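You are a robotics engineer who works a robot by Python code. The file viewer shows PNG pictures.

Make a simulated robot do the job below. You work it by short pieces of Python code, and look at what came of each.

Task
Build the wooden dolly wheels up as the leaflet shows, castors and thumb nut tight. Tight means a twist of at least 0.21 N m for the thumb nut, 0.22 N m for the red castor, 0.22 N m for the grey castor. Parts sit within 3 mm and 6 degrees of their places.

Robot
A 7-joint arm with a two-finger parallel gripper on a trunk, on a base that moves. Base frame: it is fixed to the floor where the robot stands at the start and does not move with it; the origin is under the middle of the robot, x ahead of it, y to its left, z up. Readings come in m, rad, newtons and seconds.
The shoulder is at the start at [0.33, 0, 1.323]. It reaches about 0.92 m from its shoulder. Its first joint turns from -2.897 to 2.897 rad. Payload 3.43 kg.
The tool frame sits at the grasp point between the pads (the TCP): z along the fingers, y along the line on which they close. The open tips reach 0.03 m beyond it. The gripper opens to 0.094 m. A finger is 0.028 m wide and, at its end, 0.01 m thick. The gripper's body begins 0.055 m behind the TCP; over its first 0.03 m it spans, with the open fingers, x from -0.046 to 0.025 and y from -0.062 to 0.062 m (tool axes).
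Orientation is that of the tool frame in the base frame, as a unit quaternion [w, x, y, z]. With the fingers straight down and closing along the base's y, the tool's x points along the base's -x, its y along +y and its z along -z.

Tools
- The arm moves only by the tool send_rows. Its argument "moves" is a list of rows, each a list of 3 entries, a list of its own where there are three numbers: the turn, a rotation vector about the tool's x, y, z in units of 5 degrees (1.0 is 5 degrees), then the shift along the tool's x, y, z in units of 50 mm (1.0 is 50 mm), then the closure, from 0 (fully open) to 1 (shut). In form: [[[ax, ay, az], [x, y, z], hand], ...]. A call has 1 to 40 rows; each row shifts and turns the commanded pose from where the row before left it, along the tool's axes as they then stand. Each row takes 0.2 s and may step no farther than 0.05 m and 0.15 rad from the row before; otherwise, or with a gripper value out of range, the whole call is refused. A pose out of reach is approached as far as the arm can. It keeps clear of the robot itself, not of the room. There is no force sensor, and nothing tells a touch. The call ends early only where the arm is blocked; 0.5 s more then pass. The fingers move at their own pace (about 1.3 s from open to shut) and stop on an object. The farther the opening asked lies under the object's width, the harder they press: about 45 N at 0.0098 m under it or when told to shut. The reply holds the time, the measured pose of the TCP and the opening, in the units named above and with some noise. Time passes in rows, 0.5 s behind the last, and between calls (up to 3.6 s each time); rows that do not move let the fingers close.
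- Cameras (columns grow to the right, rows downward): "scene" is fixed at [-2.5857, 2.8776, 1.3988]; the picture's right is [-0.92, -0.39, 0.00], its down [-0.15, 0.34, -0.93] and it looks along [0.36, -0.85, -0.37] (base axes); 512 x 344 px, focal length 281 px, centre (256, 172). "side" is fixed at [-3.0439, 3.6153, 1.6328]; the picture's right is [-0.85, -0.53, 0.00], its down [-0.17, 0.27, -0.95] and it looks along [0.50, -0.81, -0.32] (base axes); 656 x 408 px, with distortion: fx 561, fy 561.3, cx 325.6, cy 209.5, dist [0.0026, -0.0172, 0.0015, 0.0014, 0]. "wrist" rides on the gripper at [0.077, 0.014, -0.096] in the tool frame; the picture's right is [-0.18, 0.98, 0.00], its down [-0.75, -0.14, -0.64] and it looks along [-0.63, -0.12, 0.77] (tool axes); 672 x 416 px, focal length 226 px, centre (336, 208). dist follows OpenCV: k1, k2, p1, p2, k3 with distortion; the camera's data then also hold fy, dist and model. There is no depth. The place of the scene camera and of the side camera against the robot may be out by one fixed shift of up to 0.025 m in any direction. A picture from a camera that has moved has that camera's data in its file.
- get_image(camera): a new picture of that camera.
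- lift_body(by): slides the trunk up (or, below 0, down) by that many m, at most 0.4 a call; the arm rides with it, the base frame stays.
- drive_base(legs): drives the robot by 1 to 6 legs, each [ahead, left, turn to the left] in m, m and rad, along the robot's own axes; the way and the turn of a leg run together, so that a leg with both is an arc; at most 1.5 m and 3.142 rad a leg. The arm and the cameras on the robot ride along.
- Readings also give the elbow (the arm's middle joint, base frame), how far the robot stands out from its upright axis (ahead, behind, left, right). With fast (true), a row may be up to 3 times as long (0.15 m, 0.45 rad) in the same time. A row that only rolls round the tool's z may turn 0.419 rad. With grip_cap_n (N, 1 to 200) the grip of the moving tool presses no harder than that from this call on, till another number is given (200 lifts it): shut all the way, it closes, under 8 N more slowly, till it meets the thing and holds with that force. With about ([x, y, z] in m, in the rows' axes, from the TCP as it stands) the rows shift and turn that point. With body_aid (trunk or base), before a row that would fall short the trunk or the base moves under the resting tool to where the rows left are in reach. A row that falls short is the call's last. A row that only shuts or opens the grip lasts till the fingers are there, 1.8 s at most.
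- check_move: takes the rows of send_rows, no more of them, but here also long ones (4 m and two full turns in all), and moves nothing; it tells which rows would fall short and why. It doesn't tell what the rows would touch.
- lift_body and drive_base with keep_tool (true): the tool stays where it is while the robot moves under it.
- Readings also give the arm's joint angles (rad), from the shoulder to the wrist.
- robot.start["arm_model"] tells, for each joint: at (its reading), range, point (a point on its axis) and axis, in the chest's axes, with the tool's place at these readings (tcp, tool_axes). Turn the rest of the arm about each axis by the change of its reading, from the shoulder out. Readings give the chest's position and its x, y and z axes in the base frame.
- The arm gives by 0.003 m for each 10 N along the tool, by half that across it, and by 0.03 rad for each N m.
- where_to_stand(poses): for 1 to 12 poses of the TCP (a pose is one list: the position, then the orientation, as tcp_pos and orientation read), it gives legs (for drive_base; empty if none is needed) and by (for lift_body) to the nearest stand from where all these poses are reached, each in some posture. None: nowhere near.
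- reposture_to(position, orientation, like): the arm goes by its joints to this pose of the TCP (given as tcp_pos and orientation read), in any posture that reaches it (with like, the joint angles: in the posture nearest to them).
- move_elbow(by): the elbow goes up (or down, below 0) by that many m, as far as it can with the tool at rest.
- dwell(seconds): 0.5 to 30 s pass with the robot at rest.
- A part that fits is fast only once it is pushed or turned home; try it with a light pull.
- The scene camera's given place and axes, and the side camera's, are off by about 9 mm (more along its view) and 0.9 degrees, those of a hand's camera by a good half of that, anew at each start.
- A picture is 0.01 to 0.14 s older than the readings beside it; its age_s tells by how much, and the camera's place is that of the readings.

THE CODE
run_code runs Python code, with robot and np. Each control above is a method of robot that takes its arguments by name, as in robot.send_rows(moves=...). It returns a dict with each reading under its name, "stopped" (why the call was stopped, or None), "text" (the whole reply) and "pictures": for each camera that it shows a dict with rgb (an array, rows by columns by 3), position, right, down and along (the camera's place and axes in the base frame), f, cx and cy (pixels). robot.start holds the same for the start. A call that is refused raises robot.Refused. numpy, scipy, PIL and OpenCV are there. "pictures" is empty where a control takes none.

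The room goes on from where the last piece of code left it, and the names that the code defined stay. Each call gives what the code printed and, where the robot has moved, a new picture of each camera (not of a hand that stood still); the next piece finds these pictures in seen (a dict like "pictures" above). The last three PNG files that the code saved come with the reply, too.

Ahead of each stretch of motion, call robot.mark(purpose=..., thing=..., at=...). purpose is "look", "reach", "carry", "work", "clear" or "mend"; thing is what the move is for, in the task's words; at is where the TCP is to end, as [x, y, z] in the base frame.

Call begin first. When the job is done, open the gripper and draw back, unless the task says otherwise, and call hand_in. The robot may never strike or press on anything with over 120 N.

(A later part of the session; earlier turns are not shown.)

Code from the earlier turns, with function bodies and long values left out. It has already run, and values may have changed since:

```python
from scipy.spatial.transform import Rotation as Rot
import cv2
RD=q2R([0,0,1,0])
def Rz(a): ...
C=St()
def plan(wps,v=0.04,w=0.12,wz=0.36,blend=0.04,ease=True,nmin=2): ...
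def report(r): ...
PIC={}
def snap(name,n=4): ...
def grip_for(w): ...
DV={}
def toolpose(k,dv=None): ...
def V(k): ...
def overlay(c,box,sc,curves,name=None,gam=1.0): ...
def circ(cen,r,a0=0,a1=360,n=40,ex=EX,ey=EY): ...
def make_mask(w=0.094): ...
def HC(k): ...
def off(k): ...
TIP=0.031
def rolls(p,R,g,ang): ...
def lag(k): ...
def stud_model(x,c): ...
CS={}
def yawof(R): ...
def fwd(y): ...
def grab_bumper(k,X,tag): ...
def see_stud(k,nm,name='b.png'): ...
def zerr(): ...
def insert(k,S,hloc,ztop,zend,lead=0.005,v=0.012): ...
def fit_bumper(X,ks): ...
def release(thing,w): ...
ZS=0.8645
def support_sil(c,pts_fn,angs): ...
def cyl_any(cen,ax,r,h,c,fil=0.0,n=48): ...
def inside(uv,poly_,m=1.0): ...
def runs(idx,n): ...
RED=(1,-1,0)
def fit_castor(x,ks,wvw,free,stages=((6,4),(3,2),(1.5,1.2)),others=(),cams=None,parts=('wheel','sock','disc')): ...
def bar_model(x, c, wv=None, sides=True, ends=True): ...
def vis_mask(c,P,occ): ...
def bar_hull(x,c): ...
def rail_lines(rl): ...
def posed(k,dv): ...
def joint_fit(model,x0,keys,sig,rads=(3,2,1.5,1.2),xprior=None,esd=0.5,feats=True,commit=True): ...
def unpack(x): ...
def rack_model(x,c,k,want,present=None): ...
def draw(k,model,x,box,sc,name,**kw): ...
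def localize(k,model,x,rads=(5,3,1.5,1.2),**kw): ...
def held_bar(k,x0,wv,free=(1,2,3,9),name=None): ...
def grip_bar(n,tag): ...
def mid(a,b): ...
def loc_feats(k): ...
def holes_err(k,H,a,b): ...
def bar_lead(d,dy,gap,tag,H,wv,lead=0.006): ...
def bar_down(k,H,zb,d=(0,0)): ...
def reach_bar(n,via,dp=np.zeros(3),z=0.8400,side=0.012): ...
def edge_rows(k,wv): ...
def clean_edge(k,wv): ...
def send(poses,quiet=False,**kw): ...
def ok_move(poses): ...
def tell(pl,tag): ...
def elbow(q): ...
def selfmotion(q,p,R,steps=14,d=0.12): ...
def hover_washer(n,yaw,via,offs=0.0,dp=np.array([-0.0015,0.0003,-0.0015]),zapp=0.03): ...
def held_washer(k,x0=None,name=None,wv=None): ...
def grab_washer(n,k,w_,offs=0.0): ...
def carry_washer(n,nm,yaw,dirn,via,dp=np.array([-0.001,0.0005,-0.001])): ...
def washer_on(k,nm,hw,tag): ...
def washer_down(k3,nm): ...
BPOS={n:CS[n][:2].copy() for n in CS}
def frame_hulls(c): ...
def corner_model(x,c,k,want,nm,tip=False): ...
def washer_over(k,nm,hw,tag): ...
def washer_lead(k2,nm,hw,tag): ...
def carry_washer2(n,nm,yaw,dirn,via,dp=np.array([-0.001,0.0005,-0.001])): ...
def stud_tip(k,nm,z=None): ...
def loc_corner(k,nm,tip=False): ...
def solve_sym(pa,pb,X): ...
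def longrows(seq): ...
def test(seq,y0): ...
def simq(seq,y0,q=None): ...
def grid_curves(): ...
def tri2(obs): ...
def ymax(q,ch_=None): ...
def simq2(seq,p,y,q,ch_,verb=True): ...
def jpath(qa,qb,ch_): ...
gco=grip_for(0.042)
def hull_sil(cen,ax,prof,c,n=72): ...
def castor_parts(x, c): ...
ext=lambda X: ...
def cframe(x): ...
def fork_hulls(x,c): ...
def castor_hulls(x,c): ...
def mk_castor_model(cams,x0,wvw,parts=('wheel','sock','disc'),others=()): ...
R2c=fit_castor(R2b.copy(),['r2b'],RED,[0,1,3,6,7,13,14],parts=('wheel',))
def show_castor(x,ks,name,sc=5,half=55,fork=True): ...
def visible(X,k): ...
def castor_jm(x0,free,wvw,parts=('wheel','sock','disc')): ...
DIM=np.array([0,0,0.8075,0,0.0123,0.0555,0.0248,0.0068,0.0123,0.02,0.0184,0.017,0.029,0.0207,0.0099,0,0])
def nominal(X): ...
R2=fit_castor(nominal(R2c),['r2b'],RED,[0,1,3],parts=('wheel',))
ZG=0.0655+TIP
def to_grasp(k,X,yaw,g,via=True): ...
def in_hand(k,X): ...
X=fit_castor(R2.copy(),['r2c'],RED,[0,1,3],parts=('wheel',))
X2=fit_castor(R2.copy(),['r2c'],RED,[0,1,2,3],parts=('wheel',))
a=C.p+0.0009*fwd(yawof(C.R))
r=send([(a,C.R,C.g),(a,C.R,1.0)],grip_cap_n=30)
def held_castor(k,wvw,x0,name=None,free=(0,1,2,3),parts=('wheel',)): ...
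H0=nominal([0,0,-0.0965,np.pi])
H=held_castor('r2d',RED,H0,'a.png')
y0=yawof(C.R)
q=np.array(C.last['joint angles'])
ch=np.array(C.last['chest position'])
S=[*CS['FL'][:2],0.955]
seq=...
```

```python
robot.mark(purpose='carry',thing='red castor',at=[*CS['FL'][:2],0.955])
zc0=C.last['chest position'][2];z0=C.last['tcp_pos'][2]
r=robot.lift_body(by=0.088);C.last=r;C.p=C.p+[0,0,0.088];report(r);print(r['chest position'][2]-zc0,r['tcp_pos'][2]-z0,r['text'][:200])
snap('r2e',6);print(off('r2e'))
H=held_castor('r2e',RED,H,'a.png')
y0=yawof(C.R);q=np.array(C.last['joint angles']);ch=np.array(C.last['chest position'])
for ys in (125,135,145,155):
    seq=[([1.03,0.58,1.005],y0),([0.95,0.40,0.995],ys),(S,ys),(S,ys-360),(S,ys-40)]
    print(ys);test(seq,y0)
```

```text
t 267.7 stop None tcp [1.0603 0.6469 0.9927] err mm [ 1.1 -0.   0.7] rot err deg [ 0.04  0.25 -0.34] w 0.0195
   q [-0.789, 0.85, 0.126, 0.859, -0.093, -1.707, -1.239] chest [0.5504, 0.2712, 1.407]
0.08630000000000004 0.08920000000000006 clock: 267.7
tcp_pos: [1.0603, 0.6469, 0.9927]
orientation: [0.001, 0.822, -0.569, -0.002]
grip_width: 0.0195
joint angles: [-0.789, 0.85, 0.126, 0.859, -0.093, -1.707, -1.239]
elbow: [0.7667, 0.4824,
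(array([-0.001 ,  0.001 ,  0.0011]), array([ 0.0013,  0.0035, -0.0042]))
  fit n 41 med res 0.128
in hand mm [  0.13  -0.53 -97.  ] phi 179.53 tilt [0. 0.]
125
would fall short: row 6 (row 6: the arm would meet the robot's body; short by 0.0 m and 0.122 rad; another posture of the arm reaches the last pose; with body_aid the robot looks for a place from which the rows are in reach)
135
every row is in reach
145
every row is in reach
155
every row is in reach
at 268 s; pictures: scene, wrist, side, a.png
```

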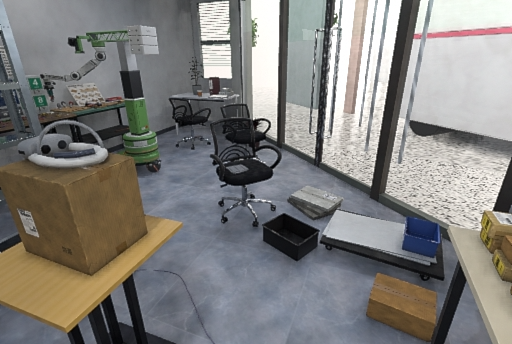

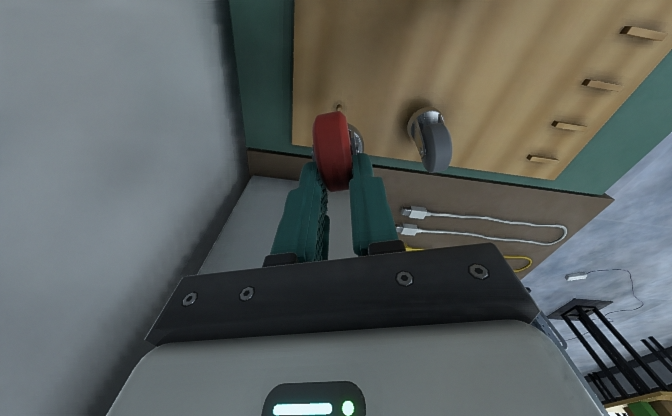

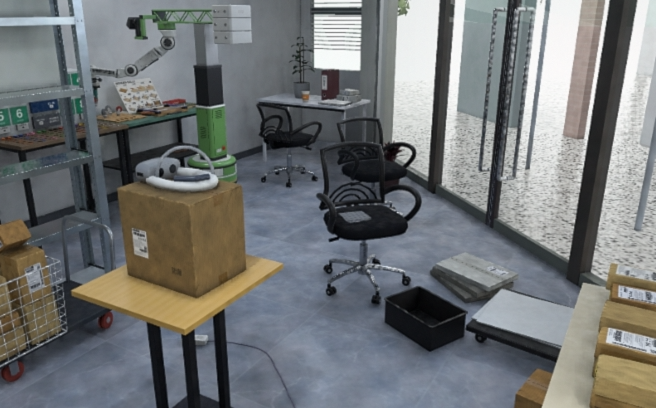

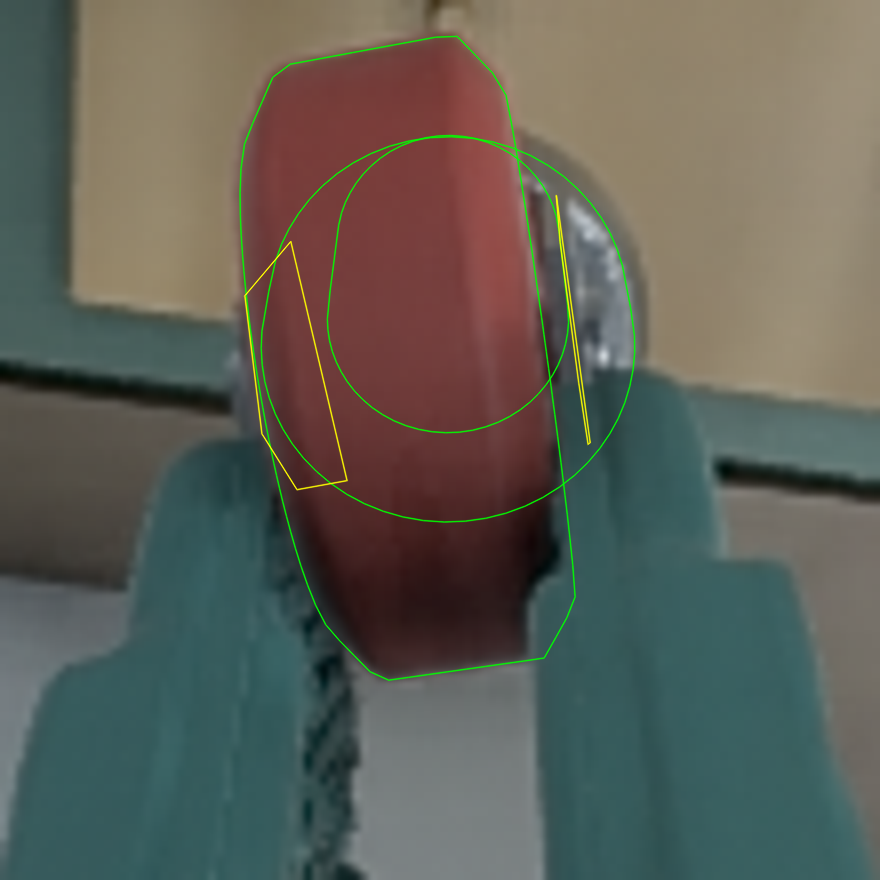

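```python
def sub_mask(k,X,hand=True):
    mk=make_mask(PIC[k].get('w',0.094)).copy();c=HC(k) if hand else V(k)
    for h in castor_hulls(X,c):
        hh=cv2.convexHull(np.asarray(h,np.float32))[:,0];cv2.fillPoly(mk,[np.round(hh).astype(np.int32)],0);cv2.polylines(mk,[np.round(hh).astype(np.int32)],True,0,7)
    PIC[k]['mask']=mk;return mk
ys=148;Rr=Rz(ys)@RD;tg=np.r_[CS['FL'][:2],ZS+0.005+0.097]-np.array([-0.001,0.0007,0.0])
pl=plan([(np.array([1.035,0.59,1.005]),Rz(116)@RD,1.0),(np.array([0.95,0.40,0.997]),Rz(141)@RD,1.0),(tg+[0.004,0.012,0.016],Rr,1.0,0.035),(tg,Rr,1.0,0.012)],blend=0.025,v=0.042,w=0.12);ok_move(pl)
r=send(pl);print(r['elbow'])
k='r2f';snap(k,6);sub_mask(k,H);loc_corner(k,'FL');print(off(k))
Hn=held_castor(k,RED,H)
t,Rt=toolpose(k);foot=t+Rt@RD.T@Hn[:3];print('foot-stud mm',(foot-CS['FL'][:3])*1000)
c=V(k);cv=[(P_[s_],(255,0,0)) for P_,N_,w__,s_ in corner_model(BPOS['FL'],c,k,True,'FL')[:1]]
overlay(c,(270,60,410,200),7,cv+[(circ([*CS['FL'][:2],ZS],0.004)[0],(0,255,0))],'a.png',gam=0.7)
```

```text
t 270.6 stop None tcp [0.9233 0.312  0.9682] err mm [ 0.8 -1.   1.7] rot err deg [-0.06 -0.22 -0.16] w 0.0195
   q [-1.342, 0.396, 1.332, 1.927, -0.424, -1.988, -2.735] chest [0.5502, 0.2711, 1.4077]
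[0.6218, 0.407, 1.0687]
{'r2f': 35}
   NH r2f [812.7 235.8   4.3] 1.0 
   r2f feat 36 edges 0 dv [ 0.66 -0.09  0.21] [0.066 0.006 0.085] sd [0.11 0.1  0.07] [0.031 0.039 0.011]
(array([-0.0008,  0.0005,  0.0015]), array([-0.0027, -0.0003, -0.0026]))
  fit n 41 med res 0.108
in hand mm [ -0.56  -0.62 -95.78] phi 179.52 tilt [0. 0.]
foot-stud mm [ 0.9924 -0.2415  7.7455]
at 271 s; pictures: scene, wrist, side, a.png
```

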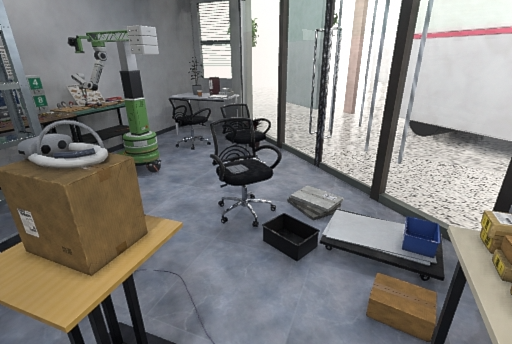

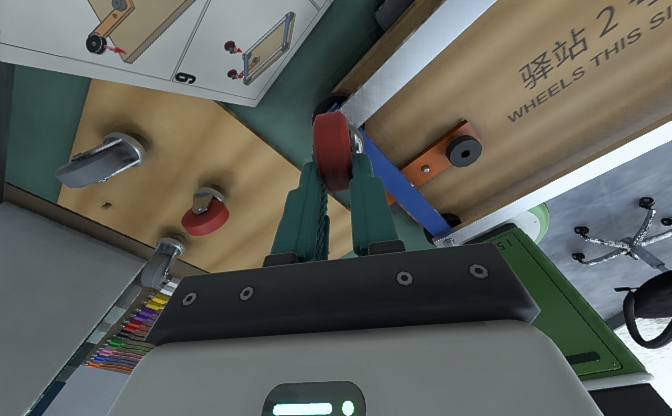

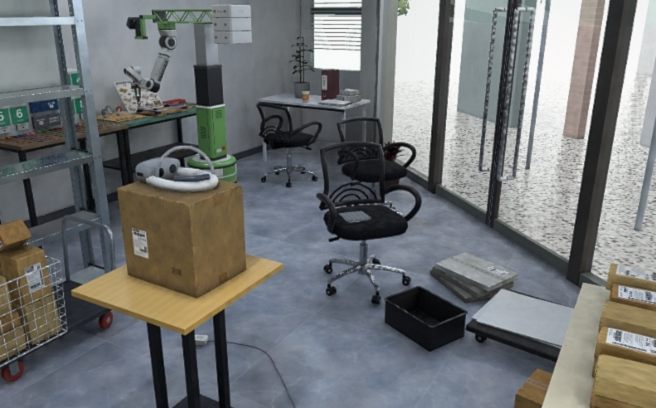

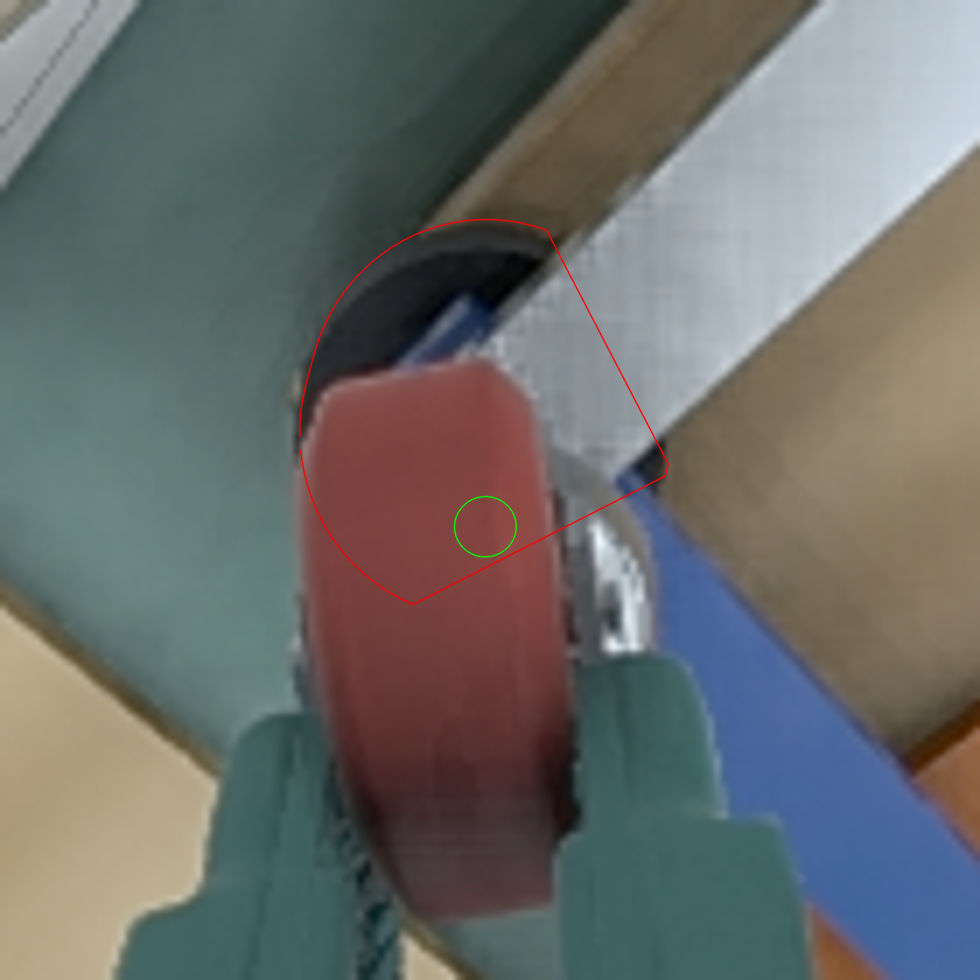

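```python
Hn=held_castor(k,RED,nominal([0,0,-0.0967,np.pi]),free=(0,1,3))
HL=np.array([0.0,-0.0004,-0.0967])
def foot_of(k,nm,hl):
    t,Rt=toolpose(k);f=t+Rt@RD.T@hl;d=f-np.r_[CS[nm][:2],ZS];print(k,'foot-tip mm',np.round(d*1000,2),'true-cmd',np.round(off(k)[0]*1000,2),np.round(np.degrees(off(k)[1]),2));return d
def look(k,nm,Hc=None,n=4):
    snap(k,n)
    if Hc is not None:sub_mask(k,Hc)
    loc_corner(k,nm)
d=foot_of(k,'FL',HL)
a=C.p-[d[0],d[1],0];gap=d[2]
send([(a-[0,0,z],C.R,C.g) for z in (0.002,gap-0.002,gap,gap+0.0015,gap+0.003)])
look('r2g','FL',Hn);d=foot_of('r2g','FL',HL);held_castor('r2g',RED,Hn,free=(0,1,3));
```

```text
fit n 41 med res 0.159
in hand mm [ -0.25  -0.75 -96.7 ] phi 179.58 tilt [0. 0.]
r2f foot-tip mm [ 0.41 -0.13  6.79] true-cmd [-0.83  0.49  1.49] [-0.15 -0.02 -0.15]
t 271.8 stop None tcp [0.9237 0.3139 0.959 ] err mm [1.6 0.8 2.3] rot err deg [-0.06 -0.22 -0.16] w 0.0195
   q [-1.367, 0.382, 1.353, 1.913, -0.41, -1.967, -2.719] chest [0.5502, 0.2711, 1.4077]
{'r2g': 35}
   NH r2g [813.6 234.3   4.3] 1.0 
   r2g feat 36 edges 0 dv [0.01 1.28 0.14] [-0.037  0.024 -0.051] sd [0.09 0.09 0.07] [0.029 0.037 0.011]
r2g foot-tip mm [ 0.06  0.4  -2.23] true-cmd [-0.81  0.88  2.26] [-0.15 -0.04 -0.16]
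  fit n 41 med res 0.192
in hand mm [ -0.26  -0.6  -96.7 ] phi 179.94 tilt [0. 0.]
at 272 s; pictures: scene, wrist, side
```

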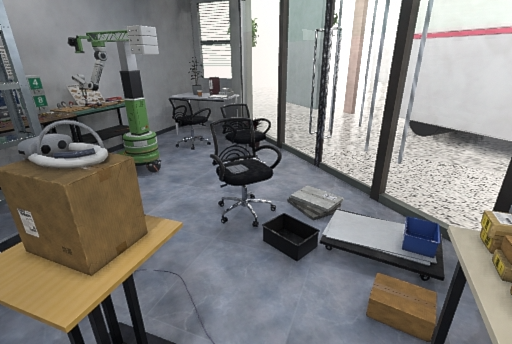

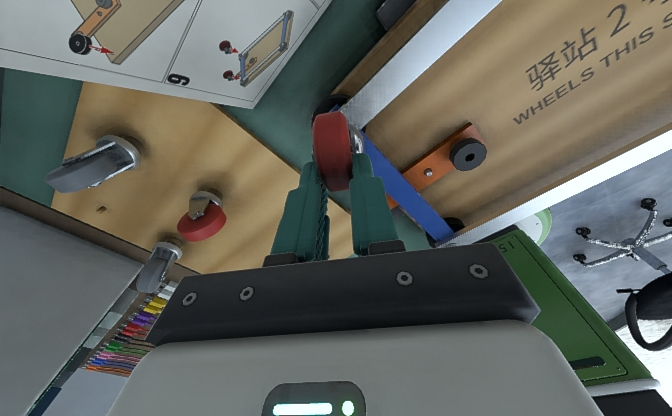

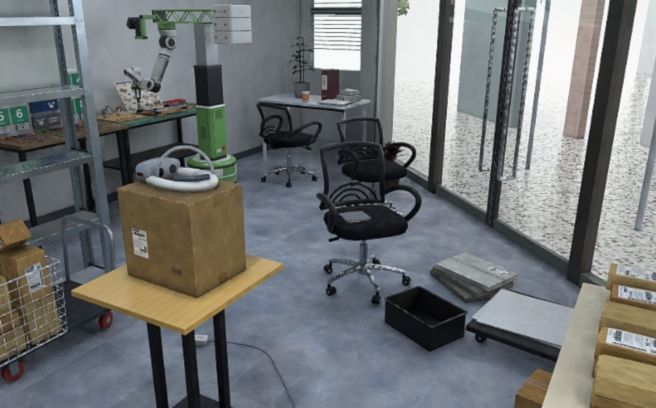

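```python
a=C.p.copy()
send([(a-[0,0,z],C.R,C.g) for z in (0.0012,0.0025)])
look('r2h','FL',Hn);d=foot_of('r2h','FL',HL);held_castor('r2h',RED,Hn,free=(0,1,3));
```

```text
t 272.7 stop None tcp [0.9233 0.3125 0.9555] err mm [ 1.2 -0.6  1.3] rot err deg [-0.06 -0.22 -0.16] w 0.0195
   q [-1.374, 0.379, 1.36, 1.908, -0.405, -1.958, -2.714] chest [0.5502, 0.2711, 1.4077]
{'r2h': 33}
   NH r2h [815.  236.8   4.2] 0.93 
   r2h feat 34 edges 0 dv [-0.24 -0.93  1.46] [-0.049  0.054 -0.016] sd [0.1  0.09 0.07] [0.032 0.039 0.011]
r2h foot-tip mm [-0.1   0.52 -5.51] true-cmd [-0.98  0.96  1.48] [-0.13 -0.05 -0.16]
  fit n 41 med res 0.191
in hand mm [ -0.29  -0.5  -96.7 ] phi 180.12 tilt [0. 0.]
at 273 s; pictures: scene, wrist, side
```

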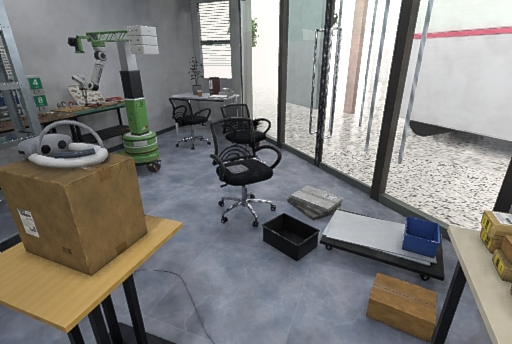

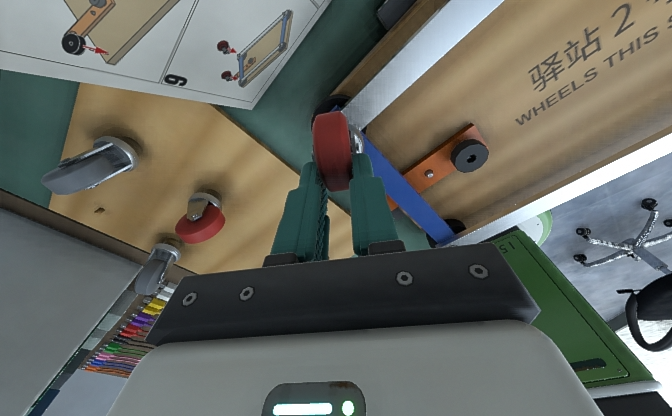

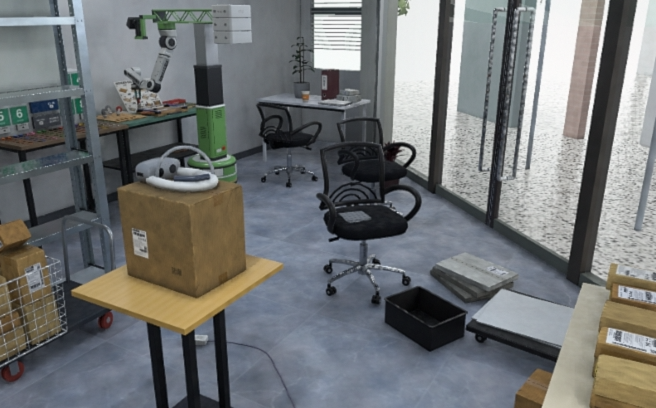

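```python
a=C.p.copy()
send([(a-[0,0,z],C.R,C.g) for z in (0.0015,0.003,0.004)])
look('r2i','FL',Hn);d=foot_of('r2i','FL',HL);held_castor('r2i',RED,Hn,free=(0,1,3));
pl=rolls(C.p,C.R,1.0,-360);pl2=rolls(C.p,pl[-1][1],0,360);tell(pl+pl2,'stroke')
```

```text
t 273.6 stop None tcp [0.9229 0.3122 0.9528] err mm [ 0.8 -0.9  2.6] rot err deg [-0.06 -0.22 -0.16] w 0.0195
   q [-1.384, 0.374, 1.37, 1.906, -0.398, -1.951, -2.709] chest [0.5501, 0.271, 1.4077]
{'r2i': 32}
   NH r2i [811.7 236.7   4.3] 1.0 
   r2i feat 33 edges 0 dv [ 1.48 -1.08 -0.06] [-0.042 -0.028 -0.019] sd [0.11 0.1  0.09] [0.036 0.045 0.011]
r2i foot-tip mm [-0.46  0.37 -8.65] true-cmd [-1.42  0.7   2.34] [-0.06 -0.09 -0.16]
  fit n 41 med res 0.205
in hand mm [ -0.31  -0.39 -96.7 ] phi 180.39 tilt [0. 0.]
stroke -> every row is in reach
at 274 s; pictures: scene, wrist, side
```

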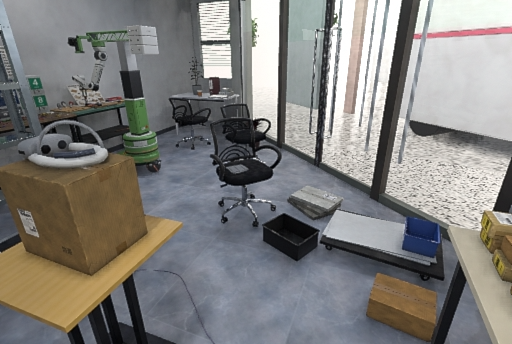

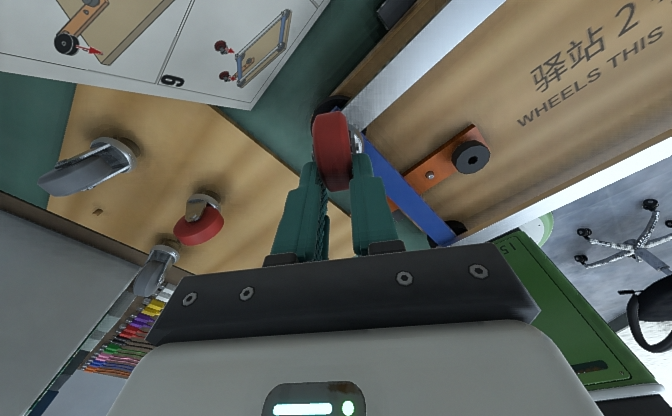

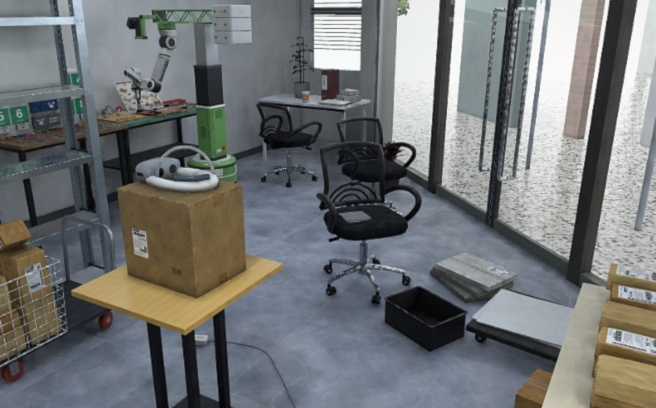

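```python
robot.mark(purpose='work',thing='red castor',at=list(C.p-[0,0,0.004]))
b=C.p-[0,0,0.0013]
pl=[(b,C.R,1.0)]+rolls(b,C.R,1.0,-360);ok_move(pl)
r=send(pl,grip_cap_n=22);print(r['elbow'])
look('r2j','FL',Hn);d=foot_of('r2j','FL',HL);held_castor('r2j',RED,Hn,'a.png',free=(0,1,3));lag('r2j');
```

```text
t 277.6 stop None tcp [0.9233 0.3129 0.95  ] err mm [ 1.2 -0.2  1.1] rot err deg [-0.22  0.06 -0.05] w 0.0195
   q [-0.93, 1.471, 2.22, 1.77, -1.309, -0.963, 2.744] chest [0.5495, 0.27, 1.4102]
[0.7941, 0.5495, 1.3505]
{'r2j': 33}
   NH r2j [812.1 236.    4.3] 1.0 
   r2j feat 34 edges 0 dv [-0.03 -0.38 -1.14] [ 0.035 -0.017  0.115] sd [0.09 0.09 0.07] [0.03  0.038 0.011]
r2j foot-tip mm [ -0.78   0.28 -10.32] true-cmd [-1.29  0.78  1.97] [-0.16  0.18  0.11]
  fit n 41 med res 0.196
in hand mm [ -0.27  -0.46 -96.7 ] phi 180.59 tilt [0. 0.]
r2j lag deg: cam -0.01 read -0.05 adj 0.11 w 0.0195
at 278 s; pictures: scene, wrist, side, a.png
```

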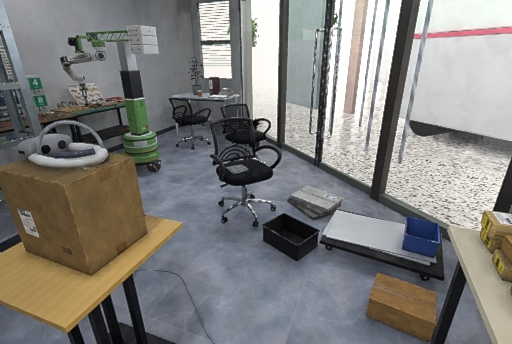

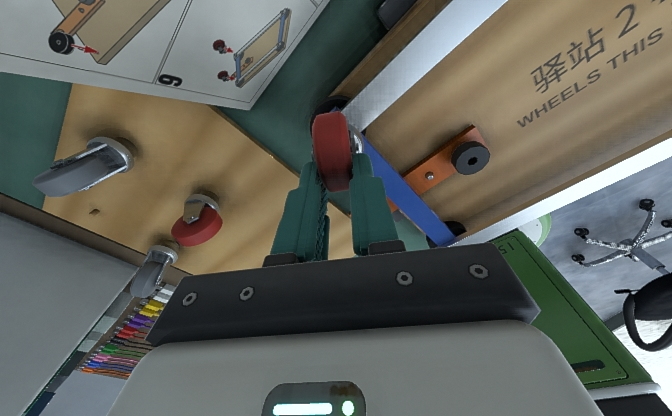

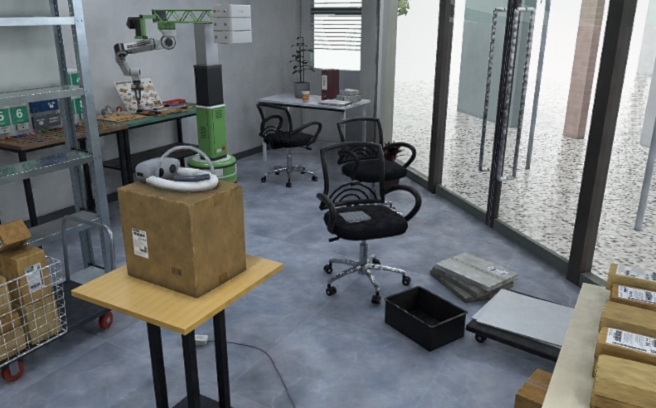

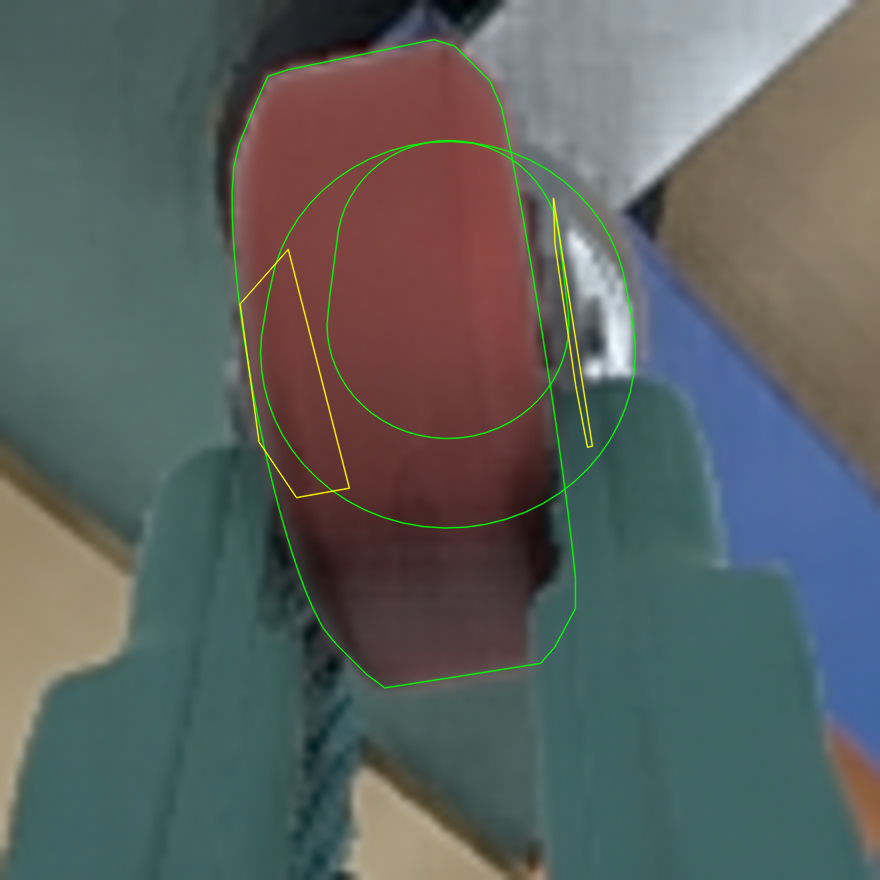

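```python
gwide=grip_for(0.086)
a=C.p+[0,0,0.0004]
pl=[(C.p.copy(),C.R,gwide)]+rolls(C.p,C.R,gwide,180);ok_move(pl)
r=send(pl)
look('r2k','FL')
Xw=nominal([*CS['FL'][:2],0.8545,np.radians(148+180)])
X=fit_castor(Xw.copy(),['r2k'],RED,[0,1,2,3],parts=('wheel',));print(np.round((X[:3]-[*CS['FL'][:2],0.8516])*1000,2),np.degrees(X[3]))
show_castor(X,['r2k'],'a.png',sc=8,half=55)
```

```text
t 281.1 stop None tcp [0.9226 0.3136 0.9505] err mm [0.5 0.5 1.6] rot err deg [-0.14 -0.08  0.2 ] w 0.086
   q [-1.182, 1.084, 1.876, 1.799, -1.023, -1.414, -0.183] chest [0.5502, 0.2713, 1.4082]
{'r2k': 41}
   NH r2k [812.9 235.    4.3] 1.0 
   r2k feat 42 edges 0 dv [ 0.18  0.48 -0.53] [0.054 0.049 0.082] sd [0.16 0.09 0.11] [0.037 0.042 0.024]
  fit n 69 med res 0.08
[-0.34  0.2   2.26] 327.8987122986966
at 281 s; pictures: scene, wrist, side, a.png
```

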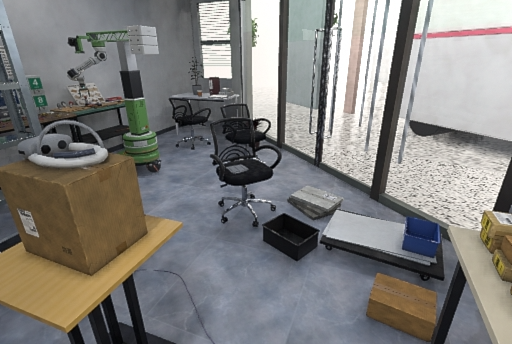

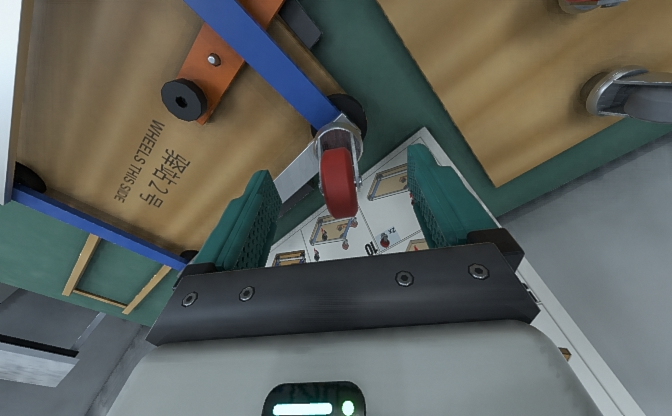

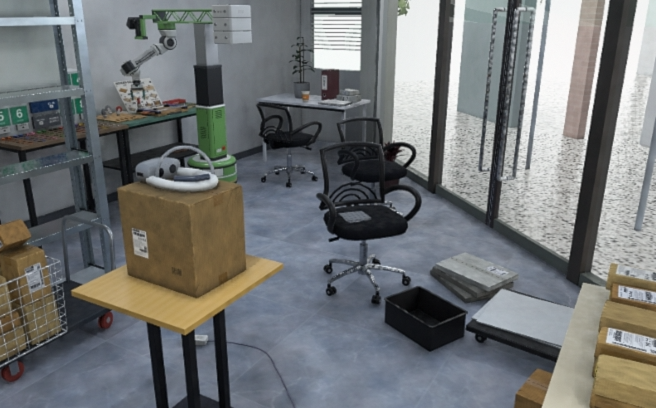

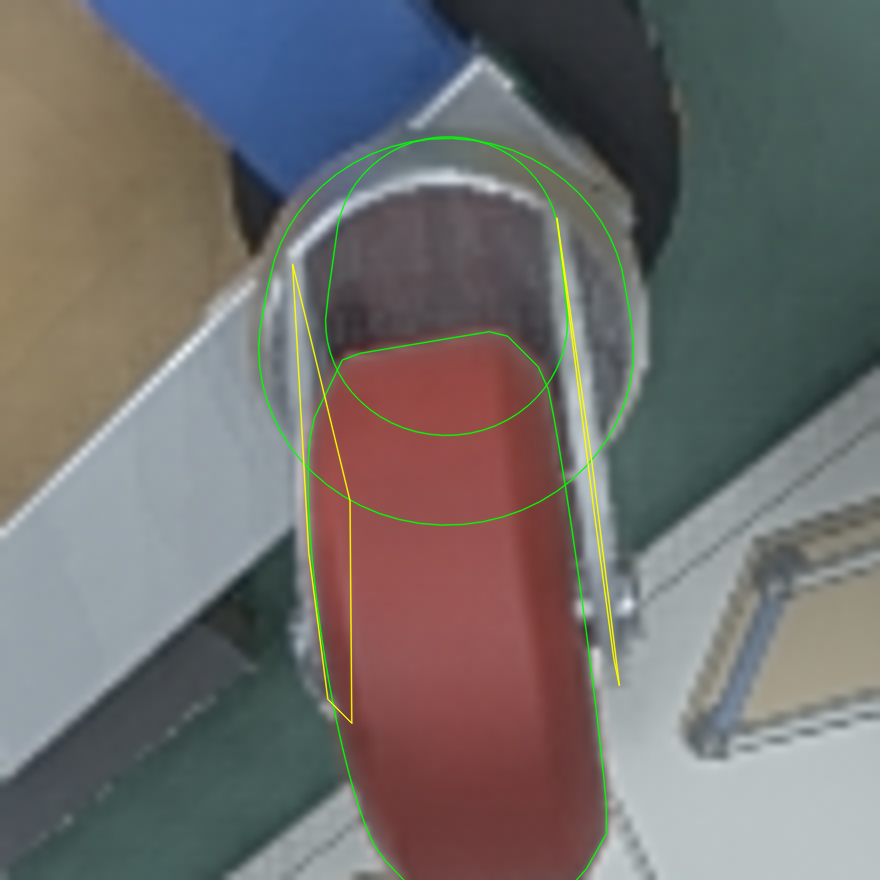

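```python
pl=rolls(C.p,C.R,gwide,180);pl2=rolls(C.p,pl[-1][1],1.0,-360);ok_move(pl+pl2)
r=send(pl);print(r['elbow'])
look('r2l','FL')
X1=fit_castor(X.copy(),['r2l'],RED,[0,1,2,3],parts=('wheel',));print(np.round((X1[:3]-[*CS['FL'][:2],0.8516])*1000,2),np.degrees(X1[3]))
X2=fit_castor(X.copy(),['r2k','r2l'],RED,[0,1,2,3],parts=('wheel',));print(np.round((X2[:3]-[*CS['FL'][:2],0.8516])*1000,2),np.degrees(X2[3]))
X3=fit_castor(X.copy(),['r2k','r2l'],RED,[0,1,2,3,6,7,13,14],parts=('wheel',));print(np.round((X3[:3]-[*CS['FL'][:2],0.8516])*1000,2),np.degrees(X3[3]),X3[[6,7,13,14]]*1000)
in_hand('r2l',X3);show_castor(X3,['r2k','r2l'],'a.png',sc=5,half=70)
```

```text
t 283.4 stop None tcp [0.9215 0.3114 0.9505] err mm [-0.6 -1.7  1.6] rot err deg [ 0.19 -0.17  0.42] w 0.086
   q [-1.381, 0.391, 1.388, 1.895, -0.41, -1.939, -2.737] chest [0.5503, 0.2705, 1.4085]
[0.6137, 0.4087, 1.071]
{'r2l': 32}
   TH r2l [810.3 359.8  10.4] 1.0 
   r2l feat 33 edges 0 dv [0.55 0.38 0.6 ] [ 0.062  0.008 -0.064] sd [0.11 0.1  0.09] [0.035 0.044 0.011]
  fit n 73 med res 0.097
[-0.17 -0.08  3.88] 328.6245139362371
  fit n 142 med res 0.161
[-0.47  0.35  2.67] 328.525984996436
  fit n 142 med res 0.173
[-0.46  0.39  2.67] 328.37960777740426 [24.883   6.8454 20.7282  9.9468]
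socket foot in hand mm [  0.36  -0.06 -96.58] wheel dir -179.88 axis [ 0.06 -0.14]
at 283 s; pictures: scene, wrist, side, a.png
```

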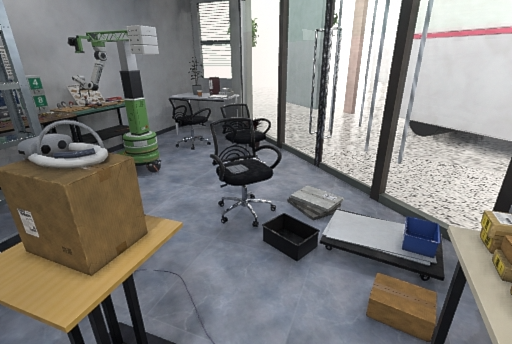

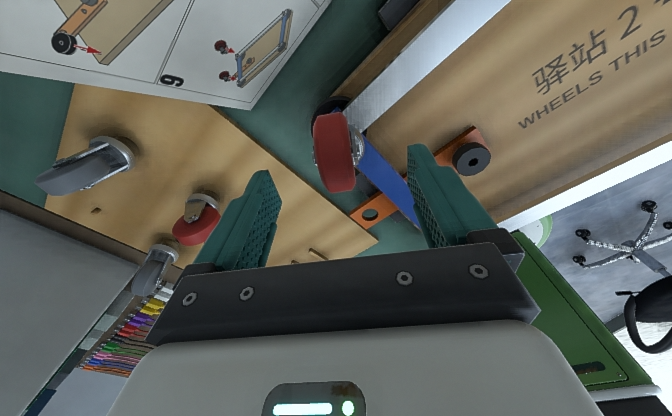

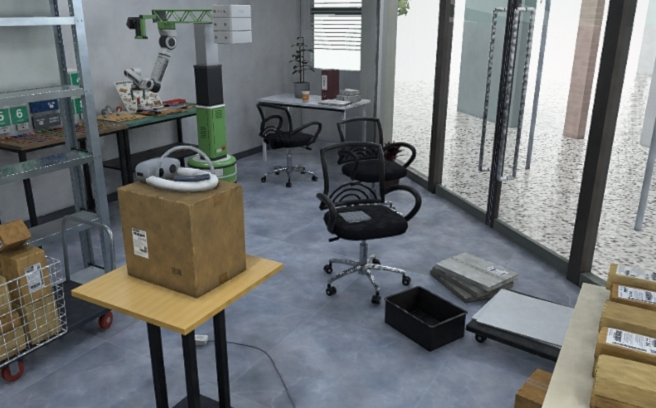

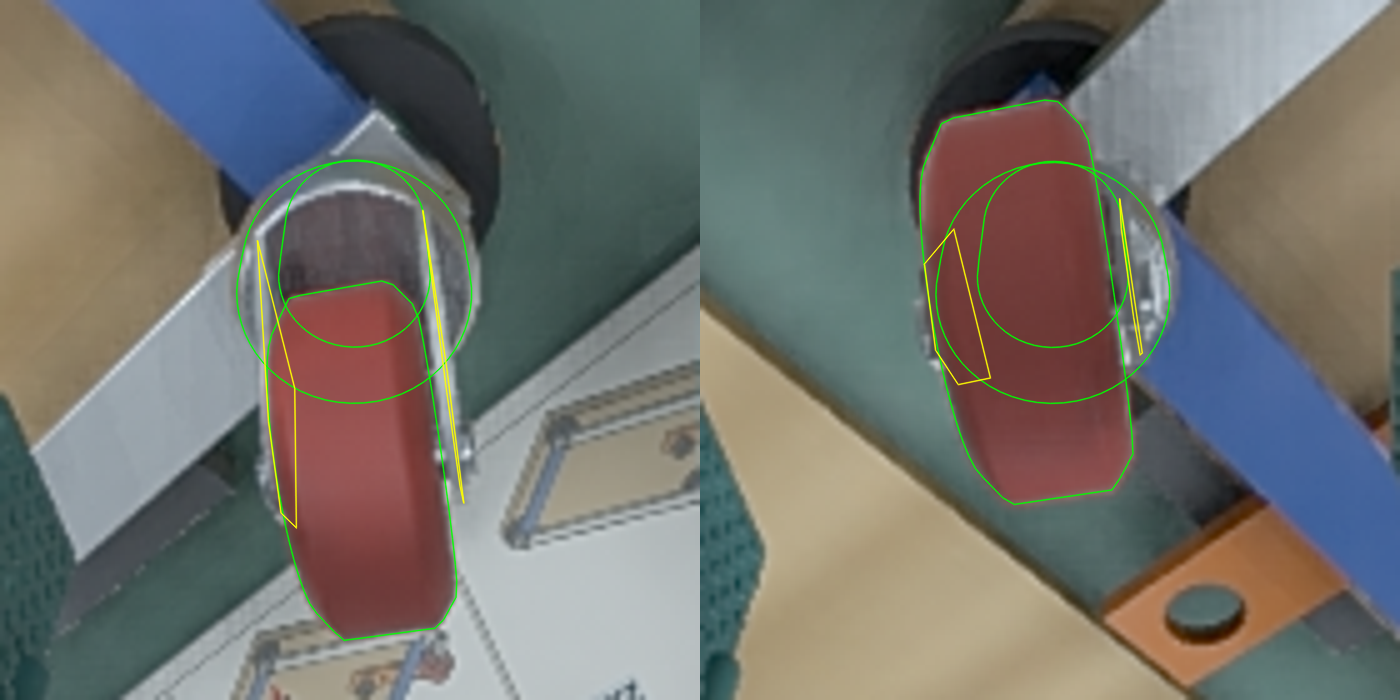

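```python
XA=X2.copy()
b=C.p-[0,0,0.0010]
pl=[(C.p.copy(),C.R,1.0),(b,C.R,1.0)]+rolls(b,C.R,1.0,-360)
r=send(pl,grip_cap_n=18);print(r['elbow'])
look('r2m','FL',Hn);d=foot_of('r2m','FL',HL);held_castor('r2m',RED,Hn,free=(0,1,3));lag('r2m');
def height(k,X0,wvw=RED):
    """foot height with the axis fixed"""
    X=X0.copy();t,Rt=toolpose(k);yh=np.arctan2(*(Rt@RD.T)[[1,0],0])
    X=fit_castor(X,[k],wvw,[2,3],parts=('wheel',),stages=((4,3),(2,),(1.5,1.2)));print('  gap mm %.2f phi %.1f'%((X[2]-0.8516)*1000,np.degrees(X[3])));return X
for k_ in ('r2i','r2j','r2l','r2m'):height(k_,XA)
```

```text
t 291.5 stop None tcp [0.9232 0.3122 0.9486] err mm [ 1.1 -0.9  0.7] rot err deg [-0.11  0.03 -0.27] w 0.0198
   q [-0.922, 1.473, 2.229, 1.765, -1.307, -0.953, 2.744] chest [0.5508, 0.27, 1.4127]
[0.7974, 0.546, 1.3542]
{'r2m': 34}
   NH r2m [813.1 235.4   4.3] 1.0 
   r2m feat 35 edges 0 dv [0.34 0.24 0.31] [-0.026 -0.038 -0.023] sd [0.08 0.08 0.06] [0.028 0.035 0.011]
r2m foot-tip mm [ -0.25   0.21 -12.04] true-cmd [-0.86  0.52  1.25] [-0.05  0.12 -0.35]
  fit n 40 med res 0.19
in hand mm [  0.27  -0.39 -96.7 ] phi 180.87 tilt [0. 0.]
r2m lag deg: cam -0.33 read -0.27 adj -0.35 w 0.0198
  fit n 41 med res 0.236
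  gap mm 4.13 phi 328.4
  fit n 41 med res 0.25
  gap mm 2.88 phi 328.9
  fit n 73 med res 0.217
  gap mm 3.05 phi 328.5
  fit n 40 med res 0.276
  gap mm 1.48 phi 328.7
at 291 s; pictures: scene, wrist, side
```

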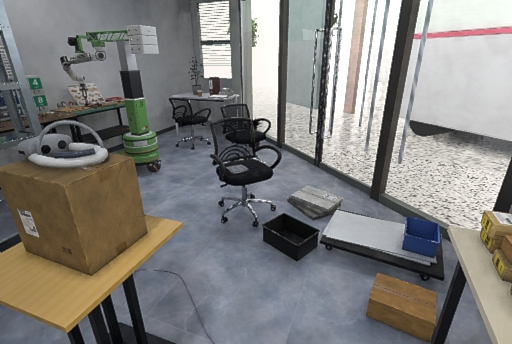

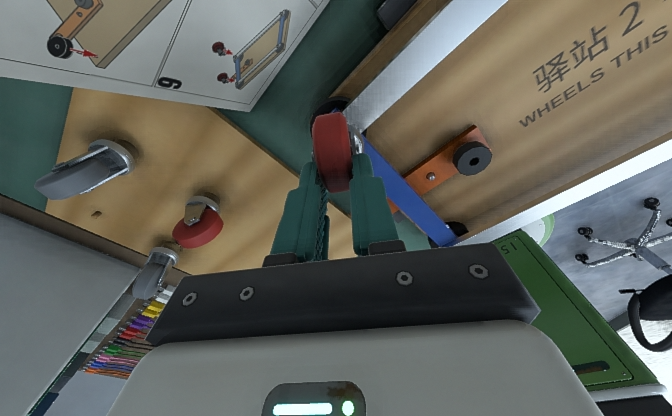

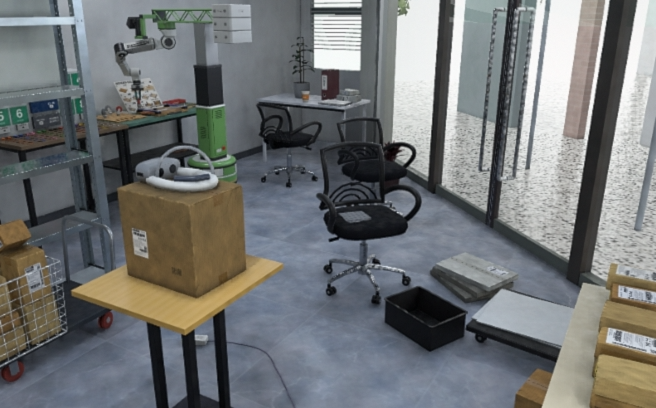

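```python
def regrip_turn(back,fw,cap,press=0.0008,shift=(0,0,0)):
    a=C.p+np.array(shift);pl=[(C.p.copy(),C.R,gwide)]+rolls(C.p,C.R,gwide,back);Rb=pl[-1][1]
    b=a-[0,0,press];pl2=([(a,Rb,gwide)] if np.any(shift) else [])+[(a,Rb,1.0)]+([(b,Rb,1.0)] if press else [])+rolls(b,Rb,1.0,-fw)
    ok_move(pl+pl2);return send(pl+pl2,grip_cap_n=cap)
def state(k,nm,wvw=RED,X0=None,flip=None):
    snap(k,4);hc=HC(k);x0=nominal([0,-0.0004,-0.0967,np.pi if not flip else 0.0])
    Hh=fit_castor(x0,[k],wvw,[0,1,3],cams=[hc],parts=('wheel',));sub_mask(k,Hh);loc_corner(k,nm)
    t,Rt=toolpose(k);yh=np.arctan2(*(Rt@RD.T)[[1,0],0]);phi=yh+Hh[3]
    X=nominal([*(CS[nm][:2]+[-0.0,0.0]),t[2]-0.0967,phi]);X[4]=0.0118
    X=fit_castor(X,[k],wvw,[2,3],parts=('wheel',),stages=((4,3),(2,),(1.5,1.2)))
    o=off(k);print('>>',k,'yaw %.1f'%yawof(C.R),'gap %.2f'%((X[2]-0.8516)*1000),'wheel in hand %.1f'%np.degrees(Hh[3]),'w',PIC[k]['w'],'lag %.2f'%np.degrees(o[1][2]),'true-cmd',np.round(o[0]*1000,1),'tcp-stud',np.round((t[:2]-CS[nm][:2])*1000,2),'tips above foot %.1f'%((t[2]-TIP-X[2])*1000))
    return X
r=regrip_turn(360,270,10,press=0.0006)
X=state('r2n','FL');show_castor(X,['r2n'],'a.png',sc=7,half=60)
```

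```text
t 304.7 stop None tcp [0.923  0.3129 0.9467] err mm [ 0.9 -0.2 -0.6] rot err deg [-0.37  0.19 -0.36] w 0.0198
   q [-1.033, 1.332, 2.086, 1.773, -1.206, -1.134, 1.251] chest [0.5505, 0.2703, 1.4084]
  fit n 41 med res 0.174
{'r2n': 40}
   TH r2n [808.9 360.5  10.7] 1.0 
   r2n feat 41 edges 0 dv [ 0.6   0.23 -1.04] [ 0.039 -0.05  -0.031] sd [0.08 0.06 0.09] [0.021 0.035 0.014]
  fit n 39 med res 0.234
>> r2n yaw -122.0 gap -0.18 wheel in hand 179.6 w 0.0198 lag -0.39 true-cmd [-0.7  0.3  0.9] tcp-stud [-0.12 -0.31] tips above foot 65.7
at 305 s; pictures: scene, wrist, side, a.png
```

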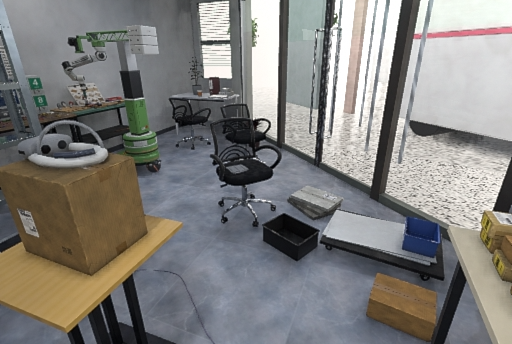

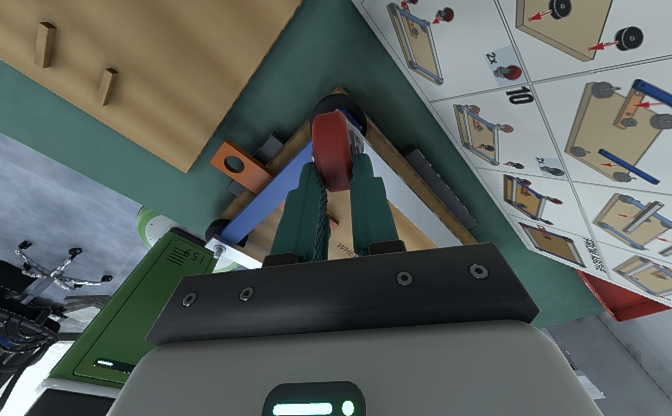

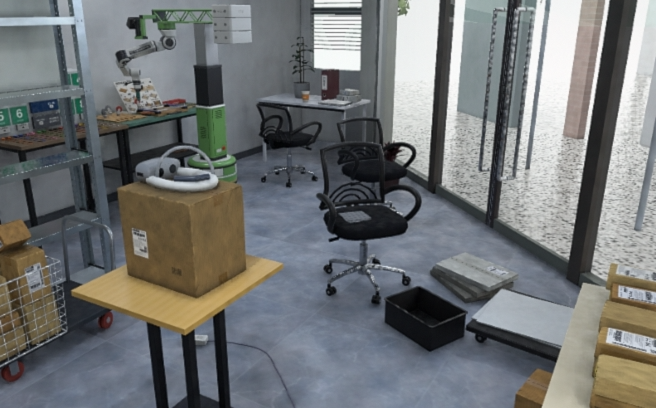

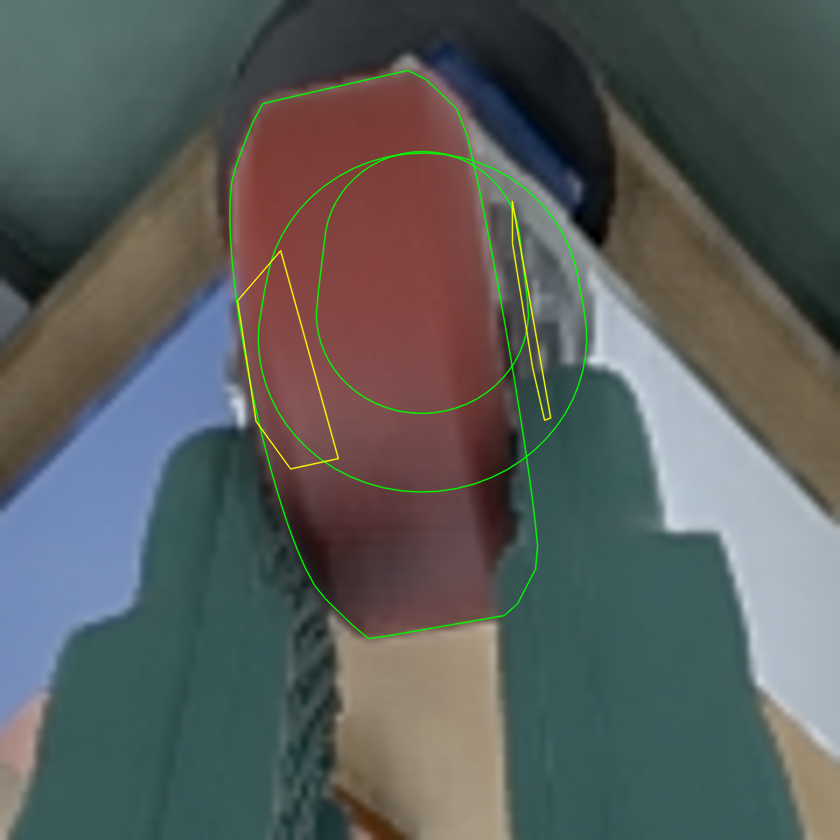

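```python
def quick(k,wvw=RED,flip=False):
    snap(k,3);hc=HC(k);x0=nominal([0,-0.0004,-0.0967,0.0 if flip else np.pi]);best=None
    import io,contextlib
    with contextlib.redirect_stdout(io.StringIO()):
        Hh=fit_castor(x0,[k],wvw,[0,1,3],cams=[hc],parts=('wheel',),stages=((9,6,4),(3,2),(1.5,1.2)))
    p=PIC[k];lg=np.degrees(Rot.from_matrix(p['R']@p['cR'].T).as_rotvec())[2];ang=np.degrees(Hh[3]-x0[3])
    print('>>',k,'yaw %.1f'%yawof(C.R),'wheel in hand %.1f'%ang,np.round(Hh[:2]*1000,1),'w',p['w'],'lag %.2f'%lg,'q7',p['q'][6]);return ang,p['w'],lg
def turn(ang,**kw):
    n=int(np.ceil(abs(ang)/20));return send([(C.p.copy(),Rz(-ang*(i+1)/n)@C.R,C.g) for i in range(n)],quiet=True,**kw)
for i in range(3):
    turn(30);ang,w,lg=quick('r2o%d'%i)
    if abs(ang)>2 or w>0.0206:break
overlay(HC('r2o%d'%i),(280,90,400,210),7,[],'a.png',gam=0.7);
```

```text
>> r2o0 yaw -152.0 wheel in hand 0.7 [-0.3 -0.4] w 0.0198 lag -0.23 q7 1.751
>> r2o1 yaw 178.0 wheel in hand 1.4 [-0.4 -0.2] w 0.0198 lag -0.06 q7 2.243
>> r2o2 yaw 148.0 wheel in hand 1.7 [-0.2 -0. ] w 0.0198 lag -0.05 q7 2.738
at 307 s; pictures: scene, wrist, side, a.png
```

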